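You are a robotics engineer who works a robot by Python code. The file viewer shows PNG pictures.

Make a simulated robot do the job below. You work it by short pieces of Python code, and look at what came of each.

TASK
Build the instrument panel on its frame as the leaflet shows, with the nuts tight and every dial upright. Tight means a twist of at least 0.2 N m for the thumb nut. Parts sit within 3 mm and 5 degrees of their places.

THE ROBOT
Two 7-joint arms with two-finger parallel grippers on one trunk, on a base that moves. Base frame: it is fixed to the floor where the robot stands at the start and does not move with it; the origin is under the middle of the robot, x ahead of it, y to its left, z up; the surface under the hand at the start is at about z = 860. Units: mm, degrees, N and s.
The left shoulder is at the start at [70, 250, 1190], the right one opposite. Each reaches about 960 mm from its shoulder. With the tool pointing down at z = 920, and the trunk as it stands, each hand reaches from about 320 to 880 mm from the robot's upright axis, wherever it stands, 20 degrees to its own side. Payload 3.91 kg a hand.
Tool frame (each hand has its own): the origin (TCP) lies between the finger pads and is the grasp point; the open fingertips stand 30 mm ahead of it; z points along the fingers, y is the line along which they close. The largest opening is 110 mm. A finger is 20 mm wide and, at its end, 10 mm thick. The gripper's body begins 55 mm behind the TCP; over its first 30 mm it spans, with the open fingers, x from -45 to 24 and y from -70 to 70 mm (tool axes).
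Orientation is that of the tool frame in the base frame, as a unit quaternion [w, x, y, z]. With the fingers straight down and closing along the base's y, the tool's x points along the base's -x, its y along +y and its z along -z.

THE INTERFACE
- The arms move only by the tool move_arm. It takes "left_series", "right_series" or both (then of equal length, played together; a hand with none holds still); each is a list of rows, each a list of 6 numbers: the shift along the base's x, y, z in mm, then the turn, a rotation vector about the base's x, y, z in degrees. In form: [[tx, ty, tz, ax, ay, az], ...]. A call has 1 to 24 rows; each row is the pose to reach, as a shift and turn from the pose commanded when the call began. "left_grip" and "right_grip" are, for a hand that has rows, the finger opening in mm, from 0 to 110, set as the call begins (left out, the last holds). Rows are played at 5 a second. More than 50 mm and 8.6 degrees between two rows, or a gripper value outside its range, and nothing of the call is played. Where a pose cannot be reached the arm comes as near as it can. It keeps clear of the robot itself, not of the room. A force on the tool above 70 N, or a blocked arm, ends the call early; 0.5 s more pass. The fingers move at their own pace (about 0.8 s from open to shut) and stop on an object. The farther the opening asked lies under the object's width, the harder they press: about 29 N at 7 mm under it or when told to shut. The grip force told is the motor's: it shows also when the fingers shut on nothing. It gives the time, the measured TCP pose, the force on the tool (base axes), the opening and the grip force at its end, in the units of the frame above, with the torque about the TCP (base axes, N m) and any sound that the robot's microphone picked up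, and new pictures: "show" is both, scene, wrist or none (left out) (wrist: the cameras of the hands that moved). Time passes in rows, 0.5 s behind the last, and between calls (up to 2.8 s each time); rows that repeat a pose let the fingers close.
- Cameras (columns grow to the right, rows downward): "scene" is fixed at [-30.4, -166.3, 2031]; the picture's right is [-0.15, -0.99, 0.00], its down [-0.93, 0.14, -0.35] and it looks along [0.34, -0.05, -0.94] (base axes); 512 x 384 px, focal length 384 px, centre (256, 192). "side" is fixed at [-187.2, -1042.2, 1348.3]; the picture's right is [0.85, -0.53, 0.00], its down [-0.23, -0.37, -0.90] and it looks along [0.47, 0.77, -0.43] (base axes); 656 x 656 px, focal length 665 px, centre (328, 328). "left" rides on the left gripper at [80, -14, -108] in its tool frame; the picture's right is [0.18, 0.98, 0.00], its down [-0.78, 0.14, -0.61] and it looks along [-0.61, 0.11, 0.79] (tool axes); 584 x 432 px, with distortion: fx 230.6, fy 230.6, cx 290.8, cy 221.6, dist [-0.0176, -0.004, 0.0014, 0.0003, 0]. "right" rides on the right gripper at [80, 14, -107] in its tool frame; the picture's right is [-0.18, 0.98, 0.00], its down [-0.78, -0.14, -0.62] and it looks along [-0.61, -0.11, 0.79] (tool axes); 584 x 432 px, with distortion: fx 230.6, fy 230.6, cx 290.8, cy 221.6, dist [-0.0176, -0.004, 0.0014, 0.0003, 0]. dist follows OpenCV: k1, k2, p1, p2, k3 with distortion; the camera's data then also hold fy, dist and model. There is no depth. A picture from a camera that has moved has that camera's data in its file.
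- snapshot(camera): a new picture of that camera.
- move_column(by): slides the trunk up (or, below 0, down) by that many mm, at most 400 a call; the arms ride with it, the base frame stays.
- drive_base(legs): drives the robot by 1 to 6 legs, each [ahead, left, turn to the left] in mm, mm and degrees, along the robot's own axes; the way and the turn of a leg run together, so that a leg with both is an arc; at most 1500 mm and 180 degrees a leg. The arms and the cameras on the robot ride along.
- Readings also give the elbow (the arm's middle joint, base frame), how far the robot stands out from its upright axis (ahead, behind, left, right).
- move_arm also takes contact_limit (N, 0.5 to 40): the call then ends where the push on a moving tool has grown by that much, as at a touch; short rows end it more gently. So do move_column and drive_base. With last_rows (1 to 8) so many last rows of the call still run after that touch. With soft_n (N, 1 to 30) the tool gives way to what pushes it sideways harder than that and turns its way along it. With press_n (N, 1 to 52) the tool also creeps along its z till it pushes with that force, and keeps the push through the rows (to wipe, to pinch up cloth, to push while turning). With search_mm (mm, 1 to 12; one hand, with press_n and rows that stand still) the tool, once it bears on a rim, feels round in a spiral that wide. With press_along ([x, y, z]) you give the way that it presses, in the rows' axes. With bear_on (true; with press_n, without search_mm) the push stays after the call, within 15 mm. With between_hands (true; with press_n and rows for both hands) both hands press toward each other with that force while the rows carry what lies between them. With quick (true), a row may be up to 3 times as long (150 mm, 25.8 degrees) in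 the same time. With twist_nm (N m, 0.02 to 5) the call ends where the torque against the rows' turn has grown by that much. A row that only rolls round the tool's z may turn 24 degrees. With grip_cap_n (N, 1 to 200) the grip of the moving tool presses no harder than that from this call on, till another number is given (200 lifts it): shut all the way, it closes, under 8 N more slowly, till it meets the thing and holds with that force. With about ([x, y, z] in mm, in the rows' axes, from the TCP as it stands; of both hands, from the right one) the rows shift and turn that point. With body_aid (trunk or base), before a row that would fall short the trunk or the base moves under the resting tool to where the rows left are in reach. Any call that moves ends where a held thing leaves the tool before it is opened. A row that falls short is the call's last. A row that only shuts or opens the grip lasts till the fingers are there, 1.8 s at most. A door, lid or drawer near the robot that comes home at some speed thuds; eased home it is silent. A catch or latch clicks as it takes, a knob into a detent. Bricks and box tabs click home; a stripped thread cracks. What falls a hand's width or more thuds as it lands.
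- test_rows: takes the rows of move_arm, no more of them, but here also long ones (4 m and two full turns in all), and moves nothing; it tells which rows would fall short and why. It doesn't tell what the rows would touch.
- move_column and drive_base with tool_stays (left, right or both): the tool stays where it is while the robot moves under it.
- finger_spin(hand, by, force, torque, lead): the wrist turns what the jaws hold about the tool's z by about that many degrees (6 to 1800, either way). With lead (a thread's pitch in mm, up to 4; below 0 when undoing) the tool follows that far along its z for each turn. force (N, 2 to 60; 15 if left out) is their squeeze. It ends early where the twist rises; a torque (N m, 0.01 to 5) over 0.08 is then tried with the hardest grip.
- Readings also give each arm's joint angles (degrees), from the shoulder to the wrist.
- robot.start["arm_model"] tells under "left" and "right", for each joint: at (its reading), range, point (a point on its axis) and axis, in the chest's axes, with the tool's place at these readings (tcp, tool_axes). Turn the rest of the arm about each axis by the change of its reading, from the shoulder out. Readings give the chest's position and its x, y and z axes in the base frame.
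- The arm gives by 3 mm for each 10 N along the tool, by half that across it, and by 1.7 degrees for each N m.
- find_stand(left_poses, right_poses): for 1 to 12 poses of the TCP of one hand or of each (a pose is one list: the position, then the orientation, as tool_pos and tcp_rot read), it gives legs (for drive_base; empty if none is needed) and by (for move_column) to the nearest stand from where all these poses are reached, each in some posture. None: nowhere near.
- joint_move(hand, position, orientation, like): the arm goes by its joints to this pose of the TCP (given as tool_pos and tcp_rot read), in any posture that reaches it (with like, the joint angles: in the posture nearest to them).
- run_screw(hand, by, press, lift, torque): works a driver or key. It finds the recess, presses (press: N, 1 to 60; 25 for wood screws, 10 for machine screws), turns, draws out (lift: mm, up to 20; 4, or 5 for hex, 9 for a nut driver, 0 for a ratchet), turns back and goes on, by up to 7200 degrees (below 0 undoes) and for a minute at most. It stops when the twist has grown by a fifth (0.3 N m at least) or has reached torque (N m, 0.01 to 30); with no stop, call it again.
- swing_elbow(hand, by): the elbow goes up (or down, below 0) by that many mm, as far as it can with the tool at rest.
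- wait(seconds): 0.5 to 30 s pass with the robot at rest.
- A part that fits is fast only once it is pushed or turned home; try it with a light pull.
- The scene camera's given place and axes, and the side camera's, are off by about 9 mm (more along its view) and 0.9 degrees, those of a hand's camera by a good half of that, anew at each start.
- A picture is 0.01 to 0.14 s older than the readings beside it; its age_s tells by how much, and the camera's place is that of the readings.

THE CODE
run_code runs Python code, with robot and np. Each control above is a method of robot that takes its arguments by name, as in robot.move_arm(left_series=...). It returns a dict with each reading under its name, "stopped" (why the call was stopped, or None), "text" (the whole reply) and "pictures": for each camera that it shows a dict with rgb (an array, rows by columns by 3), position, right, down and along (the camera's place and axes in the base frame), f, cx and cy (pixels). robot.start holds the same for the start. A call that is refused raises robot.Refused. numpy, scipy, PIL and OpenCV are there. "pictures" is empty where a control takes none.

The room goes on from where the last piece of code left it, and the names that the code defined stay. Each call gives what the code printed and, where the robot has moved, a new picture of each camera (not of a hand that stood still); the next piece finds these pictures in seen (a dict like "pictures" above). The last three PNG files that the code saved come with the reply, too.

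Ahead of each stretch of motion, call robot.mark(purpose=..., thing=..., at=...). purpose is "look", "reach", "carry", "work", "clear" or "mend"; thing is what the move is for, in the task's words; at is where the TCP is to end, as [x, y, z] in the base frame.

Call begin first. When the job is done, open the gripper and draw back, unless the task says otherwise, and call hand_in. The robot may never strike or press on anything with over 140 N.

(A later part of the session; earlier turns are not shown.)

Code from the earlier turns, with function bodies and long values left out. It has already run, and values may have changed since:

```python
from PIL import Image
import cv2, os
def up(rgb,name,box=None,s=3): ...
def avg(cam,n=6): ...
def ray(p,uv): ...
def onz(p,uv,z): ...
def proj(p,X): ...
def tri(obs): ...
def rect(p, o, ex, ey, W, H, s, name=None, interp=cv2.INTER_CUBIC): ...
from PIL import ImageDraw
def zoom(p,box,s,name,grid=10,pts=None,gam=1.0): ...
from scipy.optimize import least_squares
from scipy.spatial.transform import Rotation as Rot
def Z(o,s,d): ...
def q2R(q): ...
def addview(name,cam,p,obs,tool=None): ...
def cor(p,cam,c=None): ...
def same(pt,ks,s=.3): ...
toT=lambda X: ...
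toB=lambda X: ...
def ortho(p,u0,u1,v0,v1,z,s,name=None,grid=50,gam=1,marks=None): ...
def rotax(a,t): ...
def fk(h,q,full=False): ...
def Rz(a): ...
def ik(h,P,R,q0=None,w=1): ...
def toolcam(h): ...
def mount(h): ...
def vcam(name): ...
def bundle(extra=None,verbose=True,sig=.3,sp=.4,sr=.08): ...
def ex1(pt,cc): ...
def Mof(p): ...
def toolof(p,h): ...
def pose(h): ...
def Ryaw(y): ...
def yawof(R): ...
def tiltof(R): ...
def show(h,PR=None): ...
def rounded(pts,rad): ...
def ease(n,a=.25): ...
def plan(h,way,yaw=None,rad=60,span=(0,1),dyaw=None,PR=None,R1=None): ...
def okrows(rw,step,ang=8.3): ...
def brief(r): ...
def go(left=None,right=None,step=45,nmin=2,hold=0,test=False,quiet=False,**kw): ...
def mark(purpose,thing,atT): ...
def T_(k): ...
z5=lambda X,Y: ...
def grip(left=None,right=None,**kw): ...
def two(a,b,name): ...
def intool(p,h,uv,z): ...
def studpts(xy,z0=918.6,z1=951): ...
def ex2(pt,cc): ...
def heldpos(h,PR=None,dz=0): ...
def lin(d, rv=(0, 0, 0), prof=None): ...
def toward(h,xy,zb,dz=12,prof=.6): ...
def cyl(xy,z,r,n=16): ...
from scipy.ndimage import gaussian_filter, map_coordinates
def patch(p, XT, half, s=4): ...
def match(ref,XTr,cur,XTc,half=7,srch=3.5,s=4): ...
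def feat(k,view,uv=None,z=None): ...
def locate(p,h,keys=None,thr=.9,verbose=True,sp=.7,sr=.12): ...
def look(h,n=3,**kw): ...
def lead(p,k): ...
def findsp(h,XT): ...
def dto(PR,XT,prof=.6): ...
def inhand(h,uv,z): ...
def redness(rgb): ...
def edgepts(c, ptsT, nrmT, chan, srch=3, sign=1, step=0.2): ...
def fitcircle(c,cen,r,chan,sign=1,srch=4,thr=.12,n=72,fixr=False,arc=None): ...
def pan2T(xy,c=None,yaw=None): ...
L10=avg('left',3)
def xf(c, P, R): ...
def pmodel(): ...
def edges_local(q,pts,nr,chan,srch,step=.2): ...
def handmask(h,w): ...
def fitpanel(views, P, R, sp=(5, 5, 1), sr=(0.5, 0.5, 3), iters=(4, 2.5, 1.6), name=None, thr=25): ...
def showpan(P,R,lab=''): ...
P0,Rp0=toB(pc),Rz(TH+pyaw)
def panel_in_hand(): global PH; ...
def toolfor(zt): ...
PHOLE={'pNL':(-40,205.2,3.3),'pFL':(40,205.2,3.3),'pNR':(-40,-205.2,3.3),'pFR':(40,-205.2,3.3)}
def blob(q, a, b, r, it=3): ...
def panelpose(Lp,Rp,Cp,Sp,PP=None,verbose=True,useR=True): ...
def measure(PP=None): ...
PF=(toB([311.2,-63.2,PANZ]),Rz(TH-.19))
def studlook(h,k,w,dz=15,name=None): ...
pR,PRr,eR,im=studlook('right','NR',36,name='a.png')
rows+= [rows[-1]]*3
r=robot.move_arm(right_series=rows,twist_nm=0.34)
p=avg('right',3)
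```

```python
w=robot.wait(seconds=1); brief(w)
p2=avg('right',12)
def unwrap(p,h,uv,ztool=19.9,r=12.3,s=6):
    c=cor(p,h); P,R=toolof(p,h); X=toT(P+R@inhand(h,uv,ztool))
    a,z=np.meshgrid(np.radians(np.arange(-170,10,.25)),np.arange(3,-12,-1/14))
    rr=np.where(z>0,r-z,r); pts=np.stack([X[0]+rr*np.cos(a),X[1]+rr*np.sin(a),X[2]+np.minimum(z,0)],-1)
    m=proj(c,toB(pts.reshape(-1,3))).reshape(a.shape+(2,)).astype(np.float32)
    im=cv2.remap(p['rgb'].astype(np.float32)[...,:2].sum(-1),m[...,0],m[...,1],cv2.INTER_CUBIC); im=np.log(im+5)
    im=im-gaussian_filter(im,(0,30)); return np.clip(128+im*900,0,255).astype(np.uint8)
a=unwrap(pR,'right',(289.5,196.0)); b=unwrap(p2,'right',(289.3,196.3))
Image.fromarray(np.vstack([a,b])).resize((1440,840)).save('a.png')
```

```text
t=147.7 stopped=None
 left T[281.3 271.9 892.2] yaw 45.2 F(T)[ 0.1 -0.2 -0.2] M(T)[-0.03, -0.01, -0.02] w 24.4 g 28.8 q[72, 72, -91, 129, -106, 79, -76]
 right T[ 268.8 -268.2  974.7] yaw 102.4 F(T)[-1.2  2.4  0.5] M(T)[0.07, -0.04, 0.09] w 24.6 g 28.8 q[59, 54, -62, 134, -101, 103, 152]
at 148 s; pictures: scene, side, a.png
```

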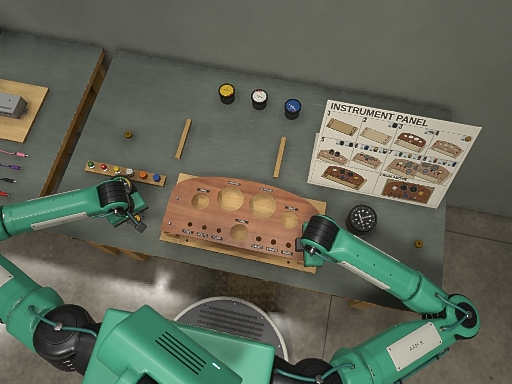

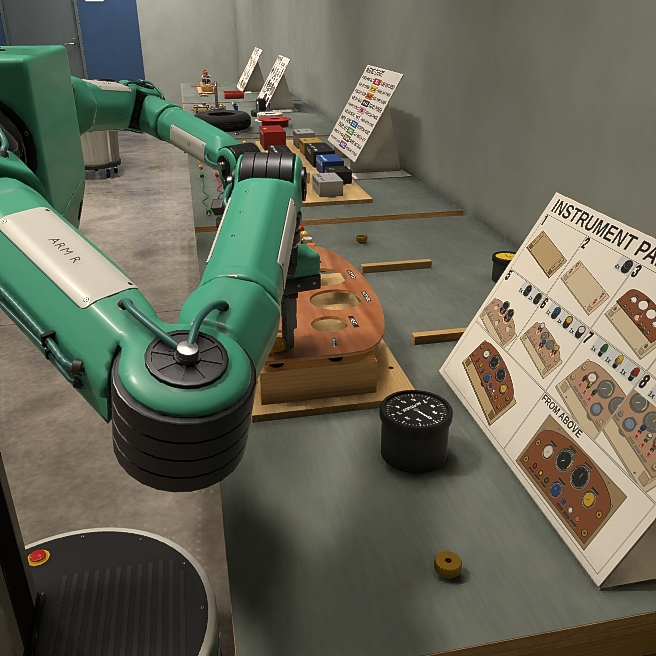

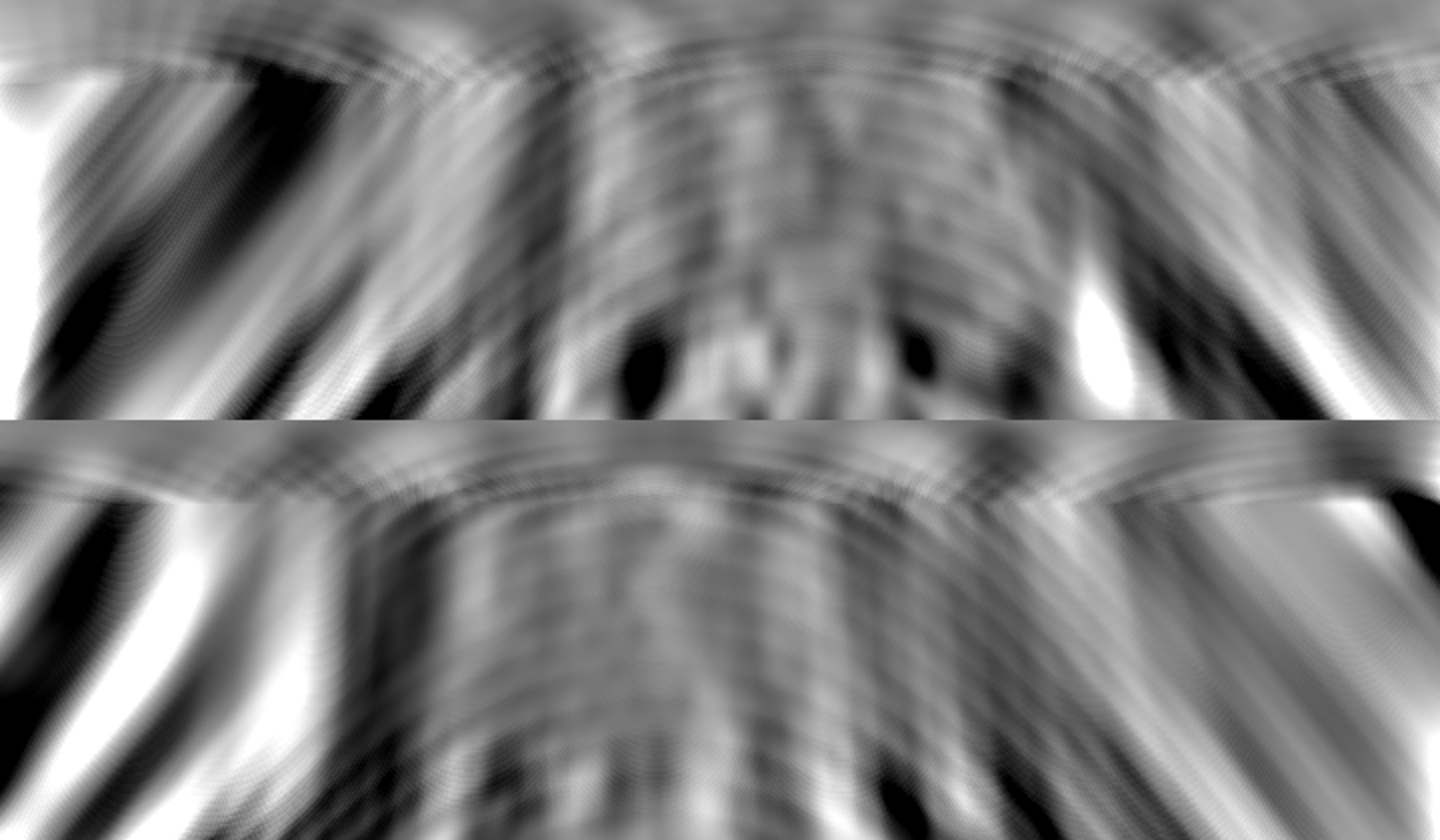

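```python
nD=T_('nuD'); sl=T_('bNL')
PRr=pose('right'); t=toT(PRr[0]); y0=yawof(PRr[1])-360
mark('carry','thumb nuts',[sl[0],sl[1],980])
pr=lead(plan('right',[[t[0],t[1],1025],[nD[0]-8,nD[1]+15,1000],[nD[0],nD[1],920]],dyaw=-135-y0,rad=[25,70],PR=PRr,span=(.03,.95)),2)
pl=plan('left',[[281,265,1020],[sl[0],sl[1]+12,1015],[sl[0],sl[1],999]],yaw=70,rad=[70,15])
r=go(pl,pr,nmin=6,right_grip=42)
def findnut(h,XT,ref=None):
    p=avg(h,3); c=cor(p,h); PR=toolof(p,h)
    a=p['rgb'].astype(float); ch=((a[...,0]+a[...,1])/2-a[...,2])/(a.sum(-1)/3+10)
    q=ortho(dict(c,rgb=np.repeat(np.clip(ch*200,0,255).astype(np.uint8)[...,None],3,2)),XT[0]-25,XT[0]+25,XT[1]-25,XT[1]+25,873.5,2,grid=0)
    m=np.array(q)[...,0]>80; ys,xs=np.nonzero(m); c0=np.array([XT[0]+25-ys.mean()/2,XT[1]+25-xs.mean()/2,873.5])
    d=c0-toT(c['position']); ang=np.degrees(np.arctan2(d[1],d[0])); c0[:2]+=2*d[:2]/np.linalg.norm(d[:2])
    f=fitcircle(c,c0,12.3,-ch,srch=4,thr=.2,arc=(ang-85,ang+85),fixr=True)
    print(h,'nut',f,'tool',toT(PR[0])); return p,f[0],PR
print(findnut.__name__); pR,YR,PRr=findnut('right',nD)
pL,PL,eL,im=studlook('left','NL',24.4)
two(im,zoom(pR,(240,120,345,230),8,None,10,proj(cor(pR,'right'),cyl(YR,873.5,12.3)+[toB(YR)]),gam=.7),'a.png')
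```

```text
rows 22
t=153.3 stopped=None
 left T[269.8 141.9 998.2] yaw 70.0 F(T)[ 0.1 -0.2 -1. ] M(T)[0.01, -0.01, -0.03] w 24.4 g 29.2 q[83, 53, -85, 135, -93, 93, -28]
 right T[ 386.1 -608.7  919.7] yaw -135.1 F(T)[-0.3 -0.2 -0.1] M(T)[0.01, 0.0, 0.03] w 42.5 g 0.1 q[61, 78, -69, 95, -97, 83, -29]
 left joints allow a turn about the tool's z of: [140.0, -200.0]
 right joints allow a turn about the tool's z of: [200.0, -140.0]
findnut
right nut (array([ 383. , -607.4,  873.5]), 12.3, 72, 0.17411817209436098) tool [ 385.5 -609.   920.8]
panel fit [-0.79, 0.74, -2.39, 0.78, 0.03, 0.13] n [29] med px 0.30 bias [-0.05]
left NL stud [270.61, 142.76, 939.11] held-stud [-0.95, -0.68, 24.97] tcp-stud [-0.85, -1.2, 59.27] yaw 70.0 tilt [-0.09, 0.07]
at 153 s; pictures: scene, right, left, side, a.png
```

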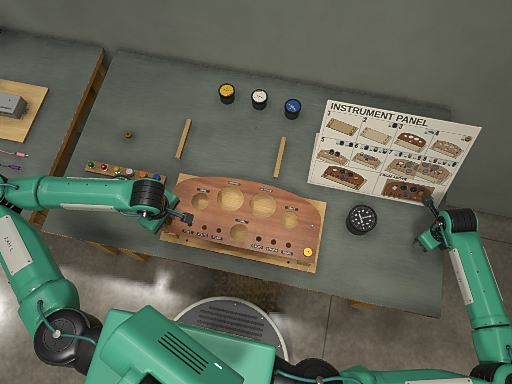

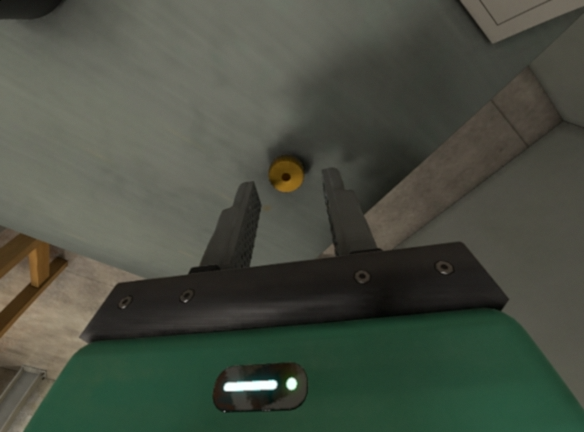

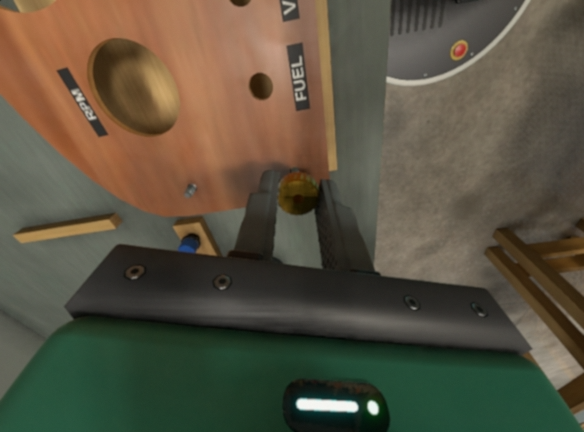

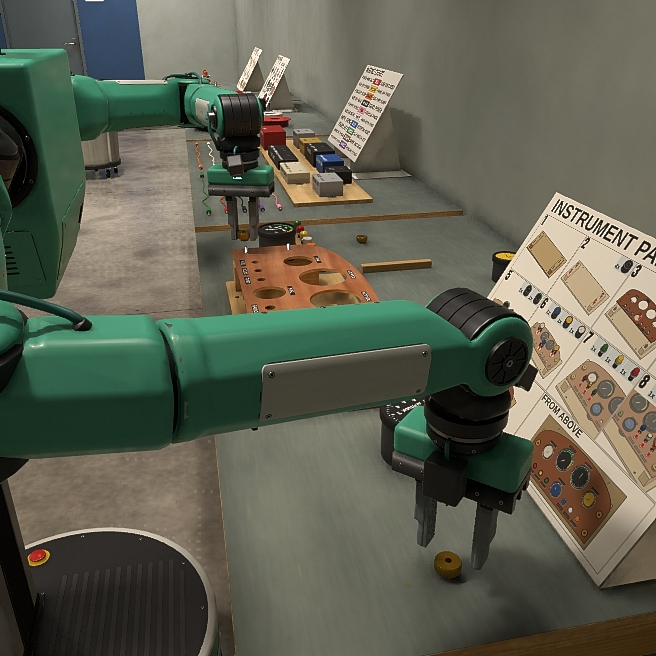

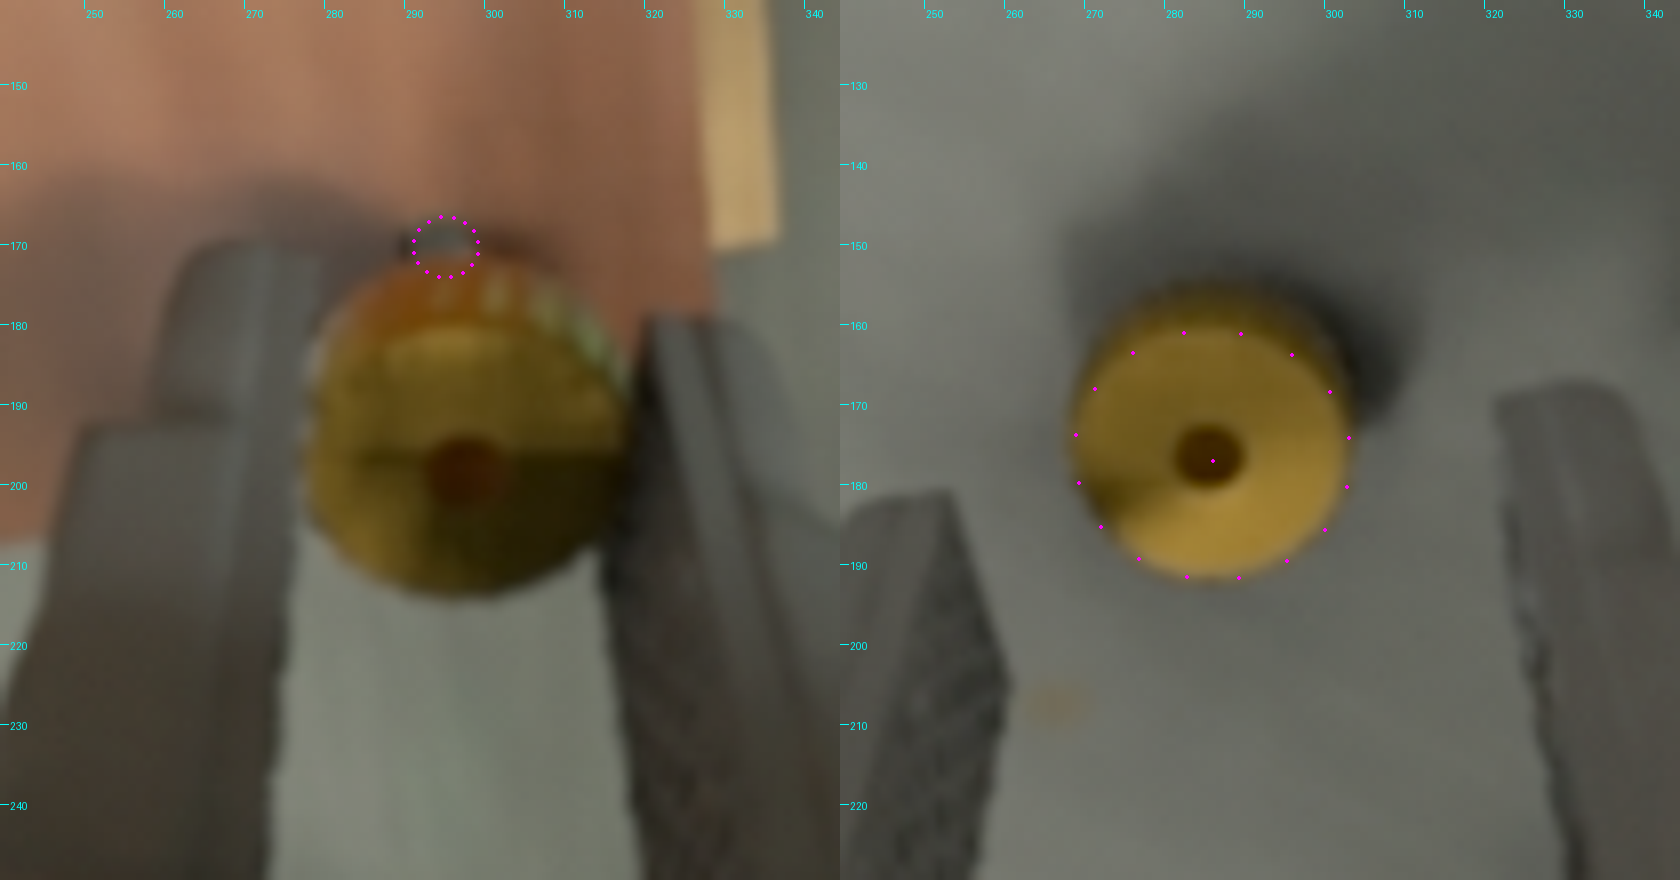

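```python
c=cor(L10,'left'); PP=fitpanel([(c,handmask('left',58))],P0,Rp0,sr=(.15,.15,3)); q10=xf(c,*PP)
def portho(q,a0,a1,b0,b1,s,name=None,rects=None):
    im=Image.fromarray(rect(q,[a1,b1,0],[0,-1,0],[-1,0,0],b1-b0,a1-a0,s)); d=ImageDraw.Draw(im)
    for a in range(int(np.ceil(a0/10))*10,int(a1),10): y=(a1-a)*s; d.line([(0,y),(10,y)],fill=(0,255,255)); d.text((12,y-5),str(a),fill=(0,255,255))
    for b in range(int(np.ceil(b0/10))*10,int(b1),10): x=(b1-b)*s; d.line([(x,0),(x,10)],fill=(0,255,255)); d.text((x+2,10),str(b),fill=(0,255,255))
    if name: im.save(name)
    return im
def fitrect(q,a,b,ha,hb):
    ch=q['rgb'][...,0].astype(float)-.5*q['rgb'][...,2]; out=[]
    for ax,s in((0,1),(0,-1),(1,1),(1,-1)):
        t=np.linspace(-.9,.9,15)
        pts=np.stack([a+s*ha+0*t,b+hb*t,0*t],1) if ax==0 else np.stack([a+ha*t*.6,b+s*hb+0*t,0*t],1)
        nr=np.zeros_like(pts); nr[:,ax]=s
        U,ok,con,_=edges_local(q,pts,nr,ch,2.5); ok&=con>20
        out.append(round(float(np.median(onz(q,U[ok],0)[:,ax])),2) if ok.sum()>4 else None)
    return out
for nm,v in dict(RADIO=(-52,-60,4.2,17),PUMP=(-52,60,4.2,17),FUEL=(13.5,0,4.2,20),ALT=(125,-50,4.2,20),HEAT=(83.5,-137,4.2,20)).items(): print(nm,fitrect(q10,*v))
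portho(q10,-70,150,-160,90,6,'a.png')
```

```text
panel fit [0.24, 0.22, 0.1, -0.02, -0.07, -0.07] n [107] med px 0.14 bias [-0.35]
RADIO [-47.42, -56.24, -42.69, -76.53]
PUMP [-47.1, -56.11, None, 43.95]
FUEL [16.77, 9.11, 20.04, -19.32]
ALT [129.31, 121.15, -29.87, -69.55]
HEAT [86.99, None, -116.86, None]
at 153 s; pictures: a.png
```

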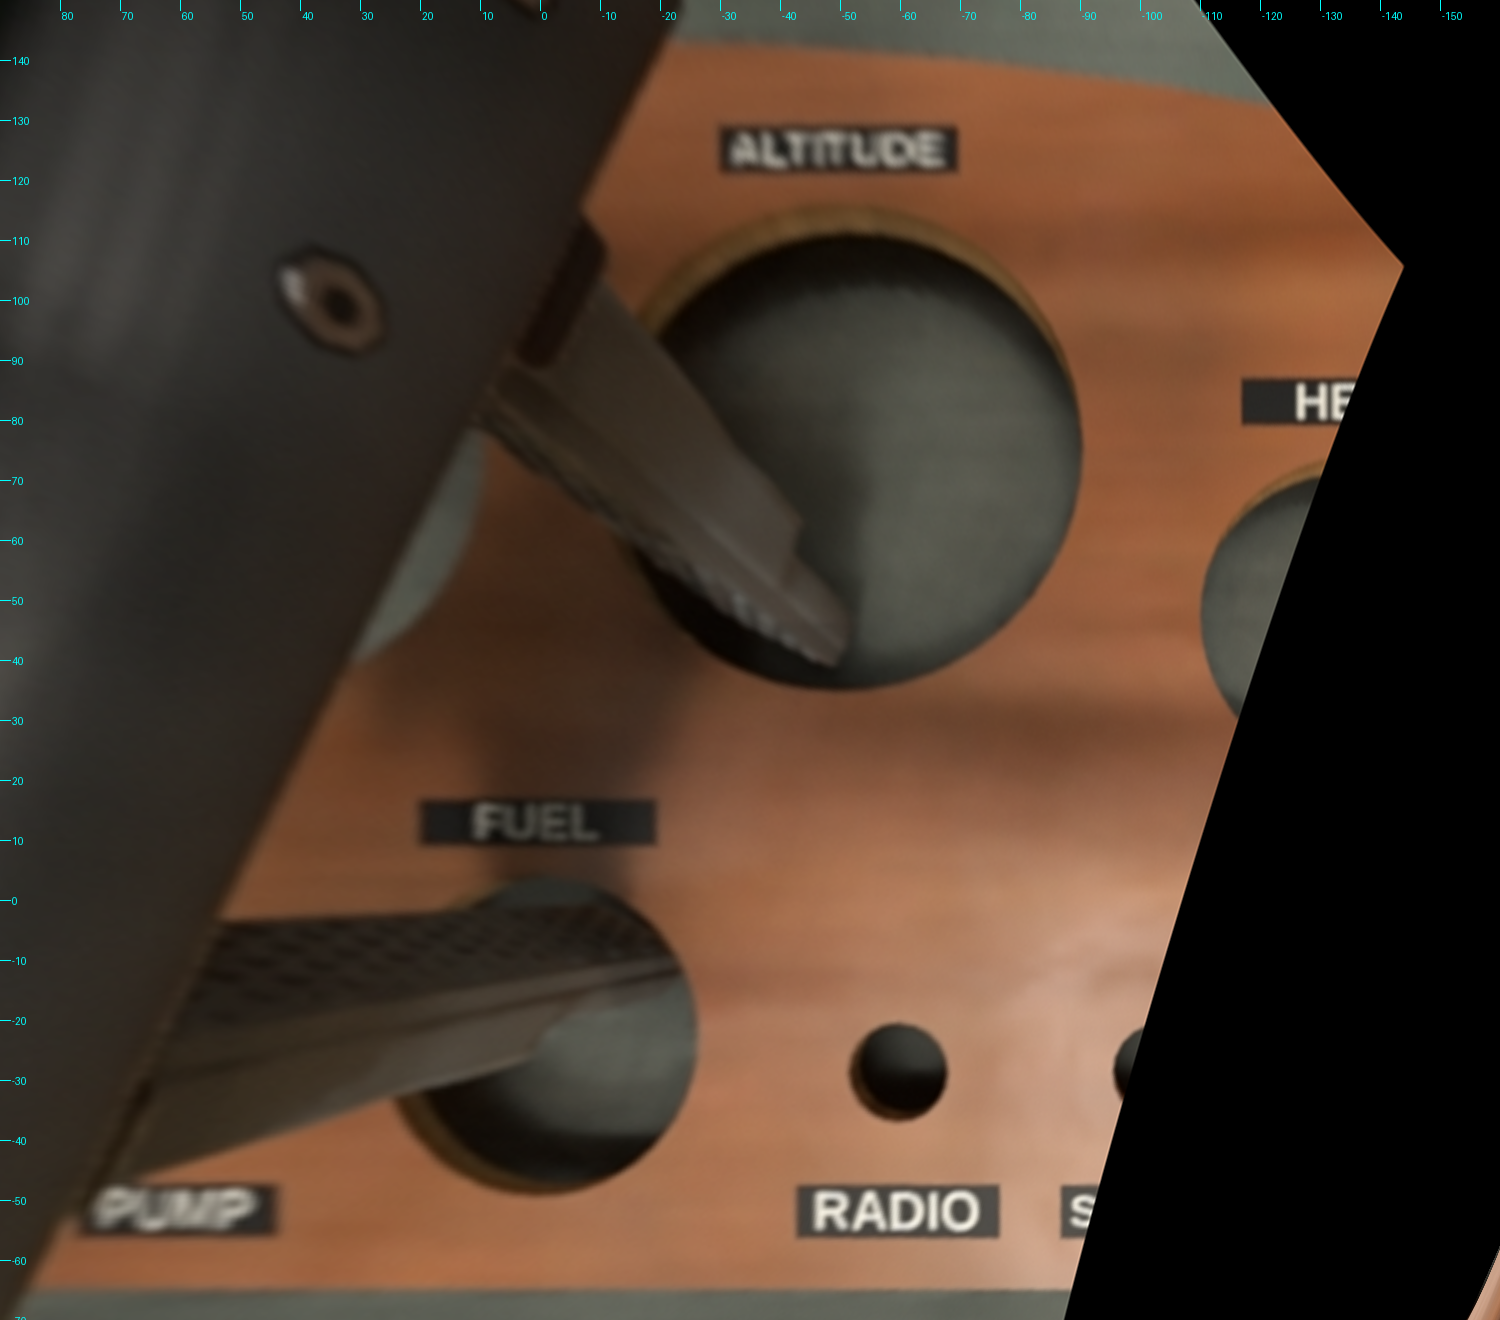

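```python
HP=dict(gL=(75,50,40.4),gR=(75,-50,40.4),sW=(47,137,26.4),sY=(47,-137,26.4),sB=(-23,0,26.4),l1=(-29,148,7.2),l2=(-29,104,7.2),l3=(-29,60,7.2),k1=(-29,-60,8.2),k2=(-29,-104,8.2),k3=(-29,-148,8.2))
LAB=[(-52,b,4.5,17) for b in(148,104,60,-60,-104,-148)]+[(13,0,4,20),(83,137,4,20),(83,-137,4,20),(125,50,4,20),(125,-50,4,20)]
FILLED=set()
def pmodel2():
    pts=[];nr=[];kind=[]
    def add(p,n,k): pts.append(p); nr.append(n); kind.append(np.full(len(p),k))
    for k,(a,b,r) in HP.items():
        if k in FILLED: continue
        n=int(max(20,r*2)); t=np.arange(n)*2*np.pi/n; N=np.stack([np.cos(t),np.sin(t),0*t],1); add(np.array([a,b,0])+r*N,N,0)
    b=np.arange(-226,227,4.); add(np.stack([-65+0*b,b,0*b],1),np.tile([1.,0,0],(len(b),1)),0)
    a=np.arange(-61,40,4.)
    for s in(1,-1): add(np.stack([a,s*230+0*a,0*a],1),np.tile([0,-s*1.,0],(len(a),1)),0)
    for a,b,ha,hb in LAB:
        for s in(1,-1):
            t=np.linspace(-.88,.88,10); add(np.stack([a+s*ha+0*t,b+hb*t,0*t],1),np.tile([s*1.,0,0],(10,1)),1)
            t=np.linspace(-.6,.6,5); add(np.stack([a+ha*t,b+s*hb+0*t,0*t],1),np.tile([0,s*1.,0],(5,1)),1)
    return np.concatenate(pts),np.concatenate(nr),np.concatenate(kind)
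def fitpanel(views,P,R,sp=(1.2,1.2,.9),sr=(.15,.15,.15),iters=(3.5,2.5,2.0),name=None,thr=12,piv=None):
    pts,nr,kind=pmodel2(); x=np.zeros(6); P=np.array(P,float)
    c,m=views[0]; pv=c['position']+c['along']*150   # small errors turn about a point by the tool
    def PRx(x):
        Rd=Rot.from_rotvec(np.radians(R@x[3:])).as_matrix(); return pv+Rd@(P-pv)+R@x[:3],Rd@R
    a=c['rgb'].astype(float); ch=a[...,0]-a[...,1]
    for srch in iters:
        q=xf(c,*PRx(x)); U,ok,con,uv=edges_local(q,pts,nr,ch,srch)
        vis=((q['position']-pts)*nr).sum(1)>0
        ok&=(con>thr)&(vis|(kind==1))
        if m is not None: ok&=m[np.clip(uv[...,1],0,m.shape[0]-1).astype(int),np.clip(uv[...,0],0,m.shape[1]-1).astype(int)].max(1)==0
        p=pts[ok];U=U[ok];kd=kind[ok]
        tg=np.cross(nr[ok],[0,0,1]); d=proj(q,p+.2*tg)-proj(q,p); n2=np.stack([-d[:,1],d[:,0]],1); n2/=np.linalg.norm(n2,axis=1,keepdims=True)
        n2*=np.sign(((proj(q,p+.2*nr[ok])-proj(q,p))*n2).sum(1))[:,None]
        res=lambda y:((proj(xf(c,*PRx(y[:6])),p)-U)*n2).sum(1)-y[6+kd]
        y=np.concatenate([x,[0,0]]); w=np.ones(len(p))
        for it in range(5):
            s=least_squares(lambda y:np.concatenate([res(y)*w/.8,y[:6]/np.array(list(sp)+list(sr)),y[6:]/.3]),y); y=s.x; e=res(y); w=1/np.sqrt(1+(e/.5)**2)
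        x=y[:6]
    print('panel fit',x.round(2).tolist(),'n',len(p),'med px %.2f'%np.median(np.abs(e)),'bias',y[6:].round(2).tolist())
    if name: zoom(c,(0,0,584,300),3,name+'.png',20,proj(xf(c,*PRx(x)),p),gam=.8)
    return PRx(x)
def studlook(h,k,w,dz=15.5,name=None,p=None):
    p=p or avg(h,3); PR=toolof(p,h)
    P,R=fitpanel([(cor(p,h),handmask(h,w))],*PF)
    a,b,_=PHOLE['p'+k]; s=toT(P+R@[a,b,0]); e=heldpos(h,PR,dz)-s
    print(h,k,'stud',s.round(2).tolist(),'held-stud',e.round(2).tolist(),'tcp-stud',(toT(PR[0])-s).round(2).tolist(),'yaw %.1f'%yawof(PR[1]),'tilt',tiltof(PR[1]).round(2).tolist())
    im=zoom(p,(240,140,345,250),8,name,10,proj(cor(p,h),cyl(s,s[2],3)),gam=.8)
    return p,PR,e,im
_=studlook('right','NR',24.6,p=p2)
pL,PL,eL,im=studlook('left','NL',24.4,name='a.png',p=pL)
_=fitpanel([(cor(pL,'left'),handmask('left',24.4))],*PF,name='b')
```

```text
panel fit [-1.75, 2.2, 0.78, 0.03, -0.01, 0.03] n 66 med px 0.16 bias [-0.12, 0.21]
right NR stud [268.79, -266.05, 939.47] held-stud [-0.01, -0.76, 0.45] tcp-stud [-0.27, -0.98, 35.85] yaw 102.4 tilt [-0.37, 0.49]
panel fit [-0.49, 0.64, 0.65, 0.04, -0.03, 0.05] n 113 med px 0.16 bias [-0.15, 0.29]
left NL stud [271.43, 142.8, 939.33] held-stud [-1.77, -0.71, 24.25] tcp-stud [-1.67, -1.24, 59.05] yaw 70.0 tilt [-0.09, 0.07]
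panel fit [-0.49, 0.64, 0.65, 0.04, -0.03, 0.05] n 113 med px 0.16 bias [-0.15, 0.29]
at 153 s; pictures: a.png, b.png
```

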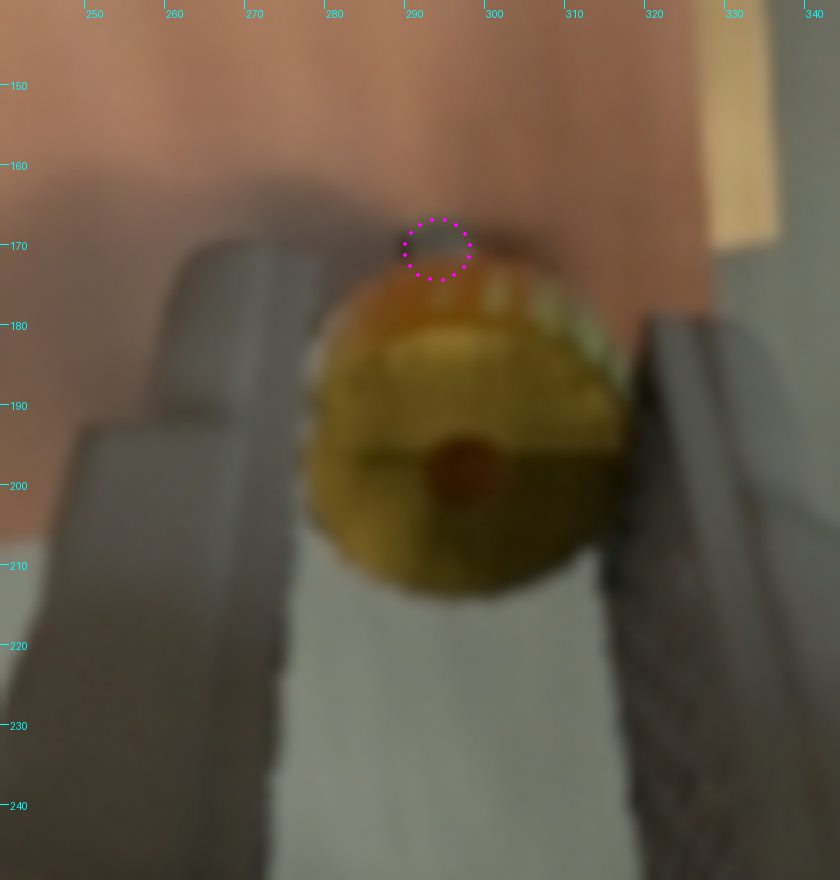

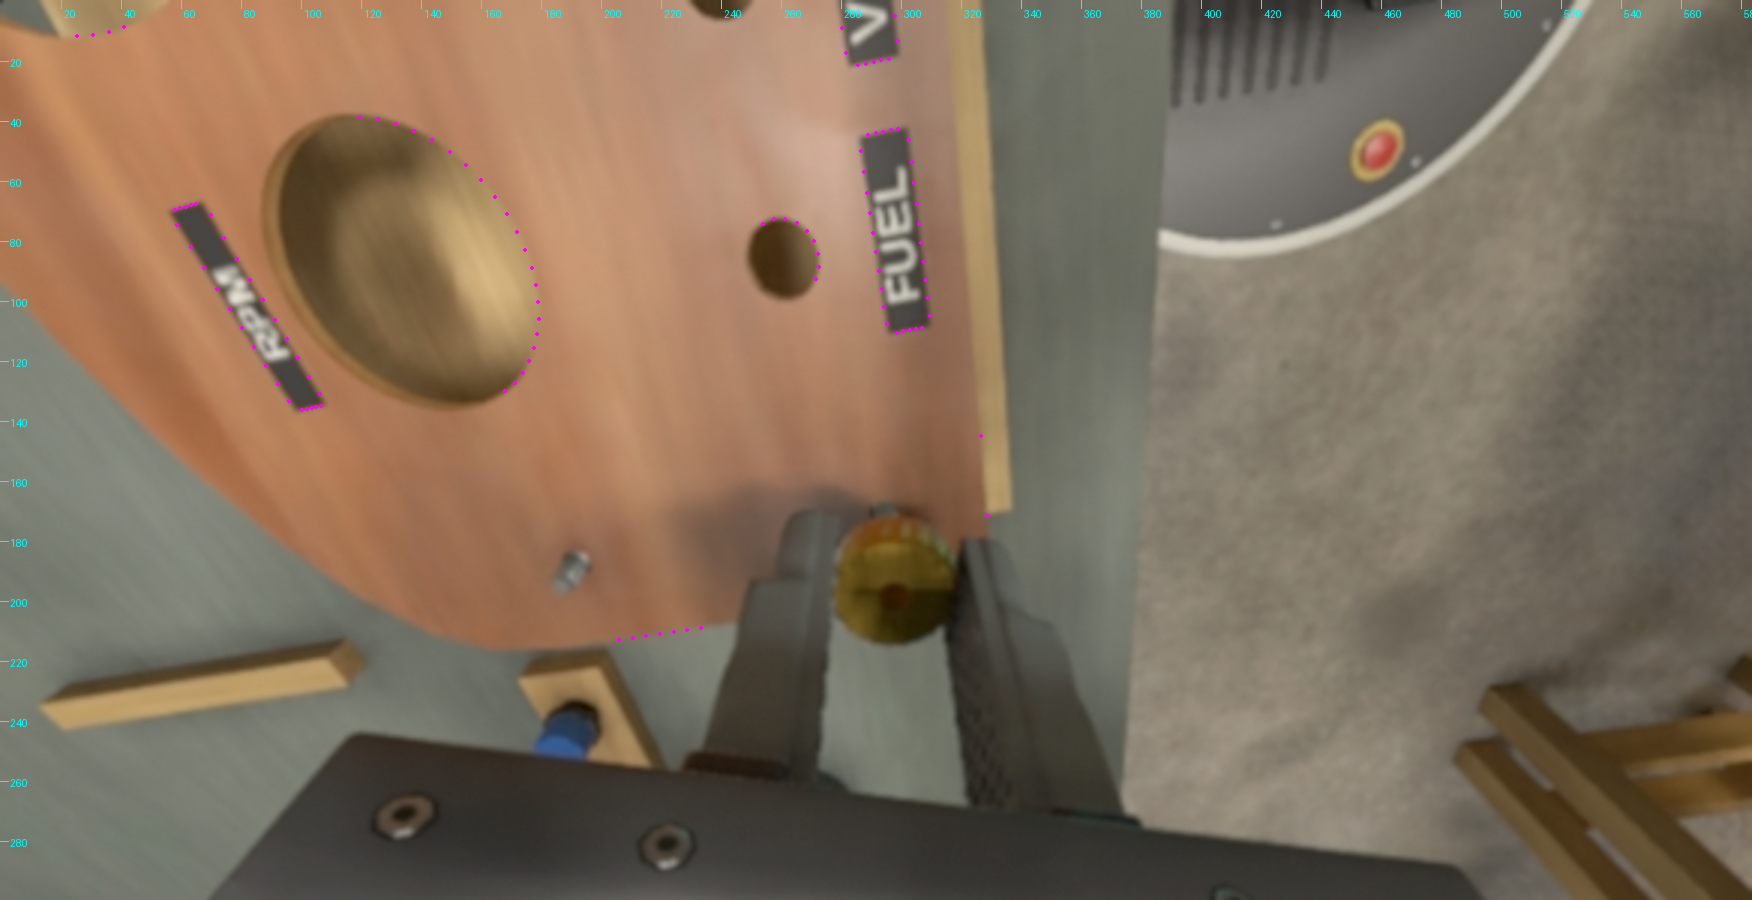

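```python
for k in('pNL','pFL'): PHOLE[k]=(PHOLE[k][0],205.0,3.3)
for k in('pNR','pFR'): PHOLE[k]=(PHOLE[k][0],-205.0,3.3)
YR=toT(onz(cor(pR,'right'),(285.6,176.6),873.5)[0]); print(YR)
r=go(lin([1.55,.25,-18],prof=.4),dto(PRr,[YR[0],YR[1],892.8]),step=4,contact_limit=7)
pL,PL,eL,im=studlook('left','NL',24.4,dz=16)
pR=avg('right',3); PRr=toolof(pR,'right'); show('right',PRr)
two(im,zoom(pR,(240,140,345,250),8,None,10,proj(cor(pR,'right'),toB(YR)),gam=.7),'a.png')
```

```text
[ 383.1 -606.9  873.5]
rows 9
t=155.6 stopped=None
 left T[272.7 143.3 978.8] yaw 70.0 F(T)[-3.2 -0.1  0.3] M(T)[-0.02, 0.07, -0.01] w 24.4 g 29.3 q[81, 53, -86, 134, -96, 92, -29]
 right T[ 383.9 -605.7  892.4] yaw -135.1 F(T)[-0.4 -0.3 -0.9] M(T)[0.01, -0.01, 0.02] w 42.5 g 0.1 q[58, 78, -70, 95, -98, 80, -29]
 left joints allow a turn about the tool's z of: [140.0, -200.0]
 right joints allow a turn about the tool's z of: [200.0, -140.0]
panel fit [0.76, 0.35, 0.71, 0.03, -0.06, -0.06] n 110 med px 0.16 bias [-0.13, 0.3]
left NL stud [272.64, 142.3, 939.39] held-stud [0.25, -0.02, 4.23] tcp-stud [0.41, -0.57, 39.53] yaw 69.9 tilt [-0.17, 0.12]
right T [382.09, -605.69, 893.38] yaw -135.06 tilt [-0.21, -0.16]
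at 156 s; pictures: scene, right, left, side, a.png
```

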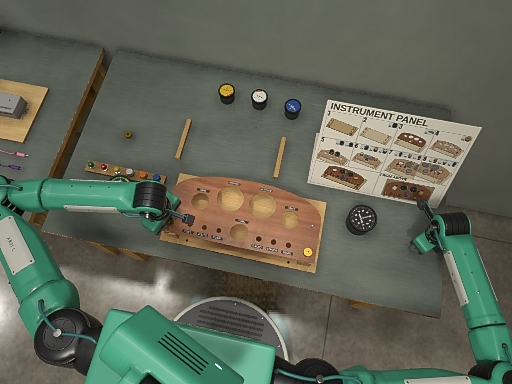

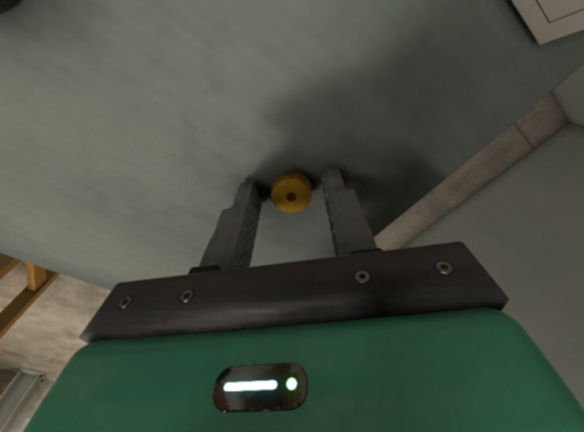

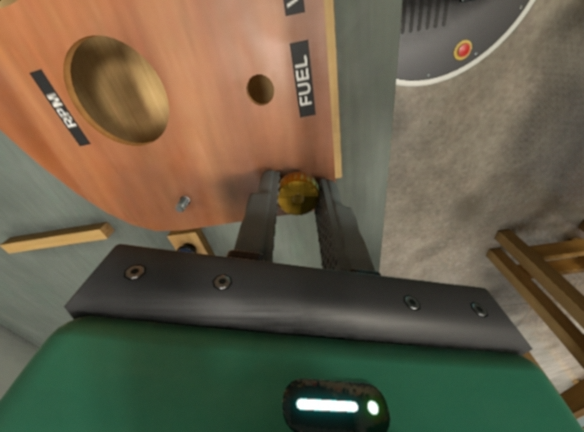

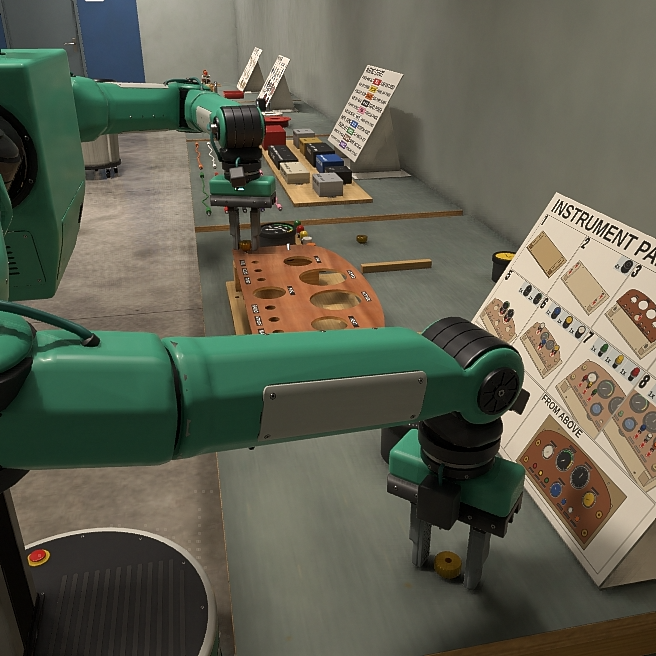

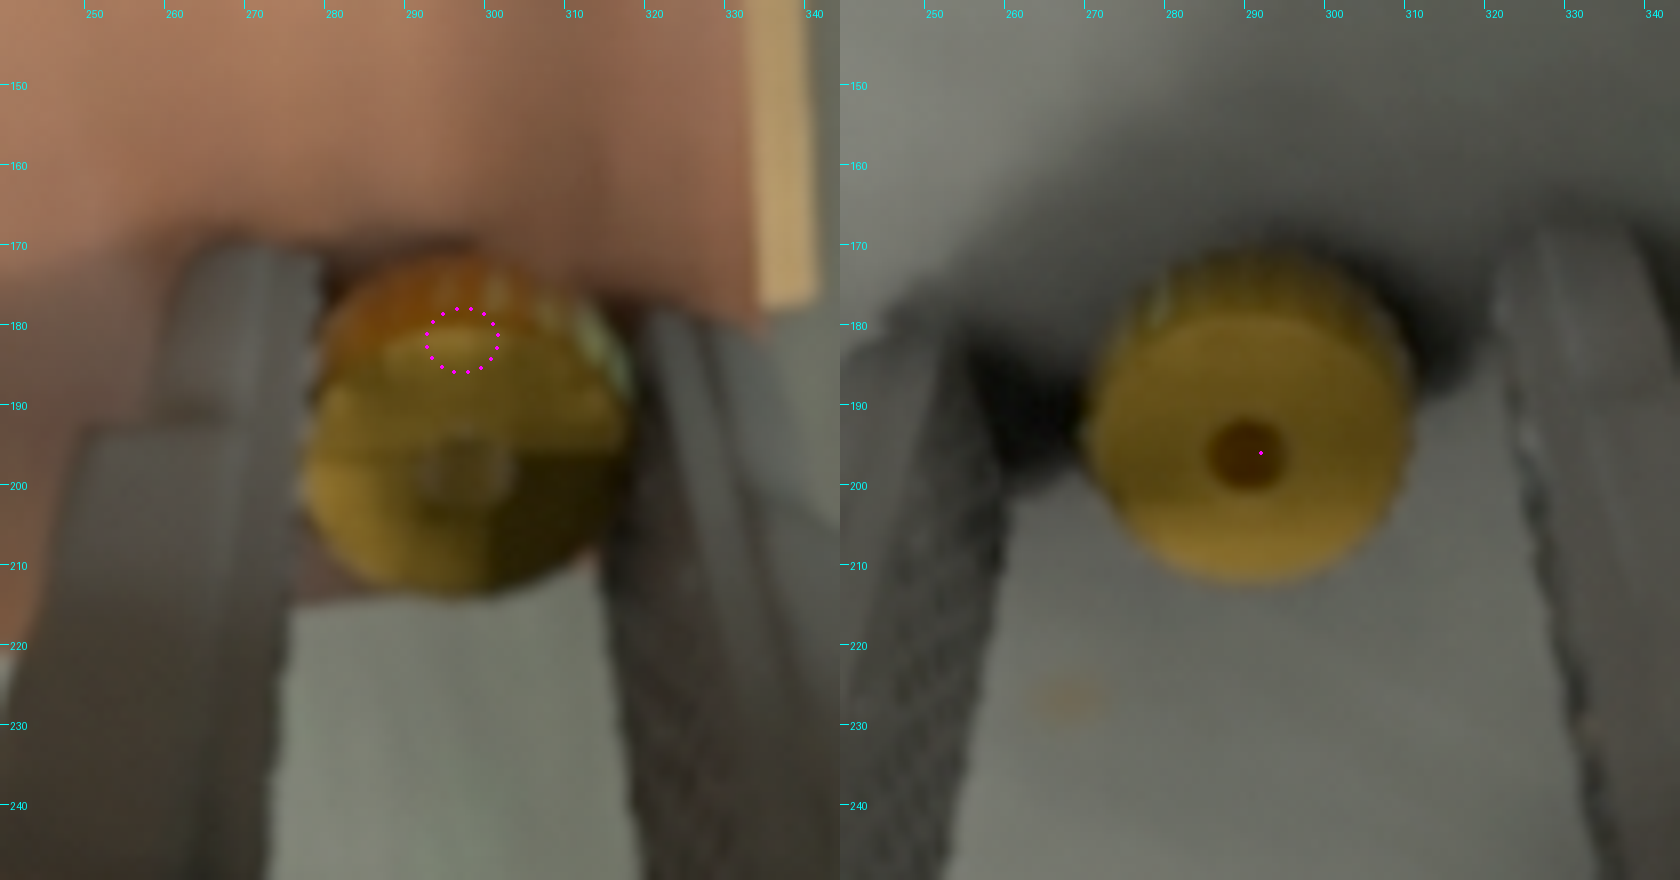

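```python
r=grip(right=0)
pRh=avg('right',3); PRr=toolof(pRh,'right'); show('right',PRr)
mark('work','thumb nut',[sl[0],sl[1],975])
d=[float(x) for x in toB([-.5,0,0])]+[0,0,0]
r=robot.move_arm(left_series=[d]*2,press_n=4); brief(r)
pL,PL,eL,im=studlook('left','NL',24.4,dz=16)
r=robot.finger_spin(hand='left',by=1800,force=15,torque=0.3,lead=1.0); brief(r); print(r['left_elbow'])
pL,PL,eL,im=studlook('left','NL',38,dz=16)
two(im,zoom(pRh,(240,140,345,250),8,None,10,gam=.7),'a.png')
```

```text
t=156.4 stopped=None
 left T[272.7 143.3 978.8] yaw 70.0 F(T)[-3.3 -0.1 -0.6] M(T)[-0.0, 0.06, 0.01] w 24.4 g 28.9 q[81, 53, -86, 134, -96, 92, -29]
 right T[ 383.6 -605.7  892.2] yaw -135.1 F(T)[ 0.1  1.  -0.2] M(T)[0.0, 0.02, 0.0] w 25.1 g 28.9 q[58, 78, -70, 95, -98, 80, -29]
 right joints allow a turn about the tool's z of: [200.0, -140.0]
right T [381.85, -605.63, 893.15] yaw -135.05 tilt [-0.24, -0.09]
t=157.0 stopped=None
 left T[270.7 142.3 978.2] yaw 70.0 F(T)[-1.6  0.6  1.8] M(T)[0.03, 0.07, 0.0] w 24.4 g 29.4 q[81, 53, -86, 134, -96, 92, -29]
 right T[ 383.6 -605.6  892.2] yaw -135.1 F(T)[1.1 0.6 0.3] M(T)[0.02, -0.02, 0.0] w 25.1 g 29.0 q[58, 78, -70, 95, -98, 80, -29]
 left joints allow a turn about the tool's z of: [140.0, -200.0]
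panel fit [0.28, 0.72, 0.8, 0.01, -0.07, -0.08] n 113 med px 0.12 bias [-0.12, 0.3]
left NL stud [272.16, 142.66, 939.49] held-stud [-0.15, -0.03, 3.32] tcp-stud [0.02, -0.58, 38.62] yaw 69.9 tilt [-0.2, 0.11]
t=222.0 stopped=None
 left T[272.5 142.2 974.7] yaw -50.5 F(T)[ 0.9  0.4 -0.3] M(T)[-0.03, 0.03, 0.01] w 38.9 g 0.1 q[65, 51, -69, 134, -101, 100, -151]
 right T[ 383.7 -605.7  892.2] yaw -135.1 F(T)[-0.3 -0.3 -0.8] M(T)[-0.02, -0.01, 0.0] w 25.1 g 28.6 q[58, 78, -70, 95, -98, 80, -29]
 fingers rolled: 1200.0
 strokes: 8
[341.0, 405.7, 1096.6]
panel fit [-0.53, -0.82, 0.36, -0.01, 0.01, -0.01] n 7 med px 0.15 bias [-0.0, 0.03]
left NL stud [271.35, 141.11, 939.06] held-stud [-0.34, 0.59, -0.26] tcp-stud [-1.08, 1.35, 35.02] yaw -50.6 tilt [0.5, -0.9]
at 222 s; pictures: scene, right, left, side, a.png
```

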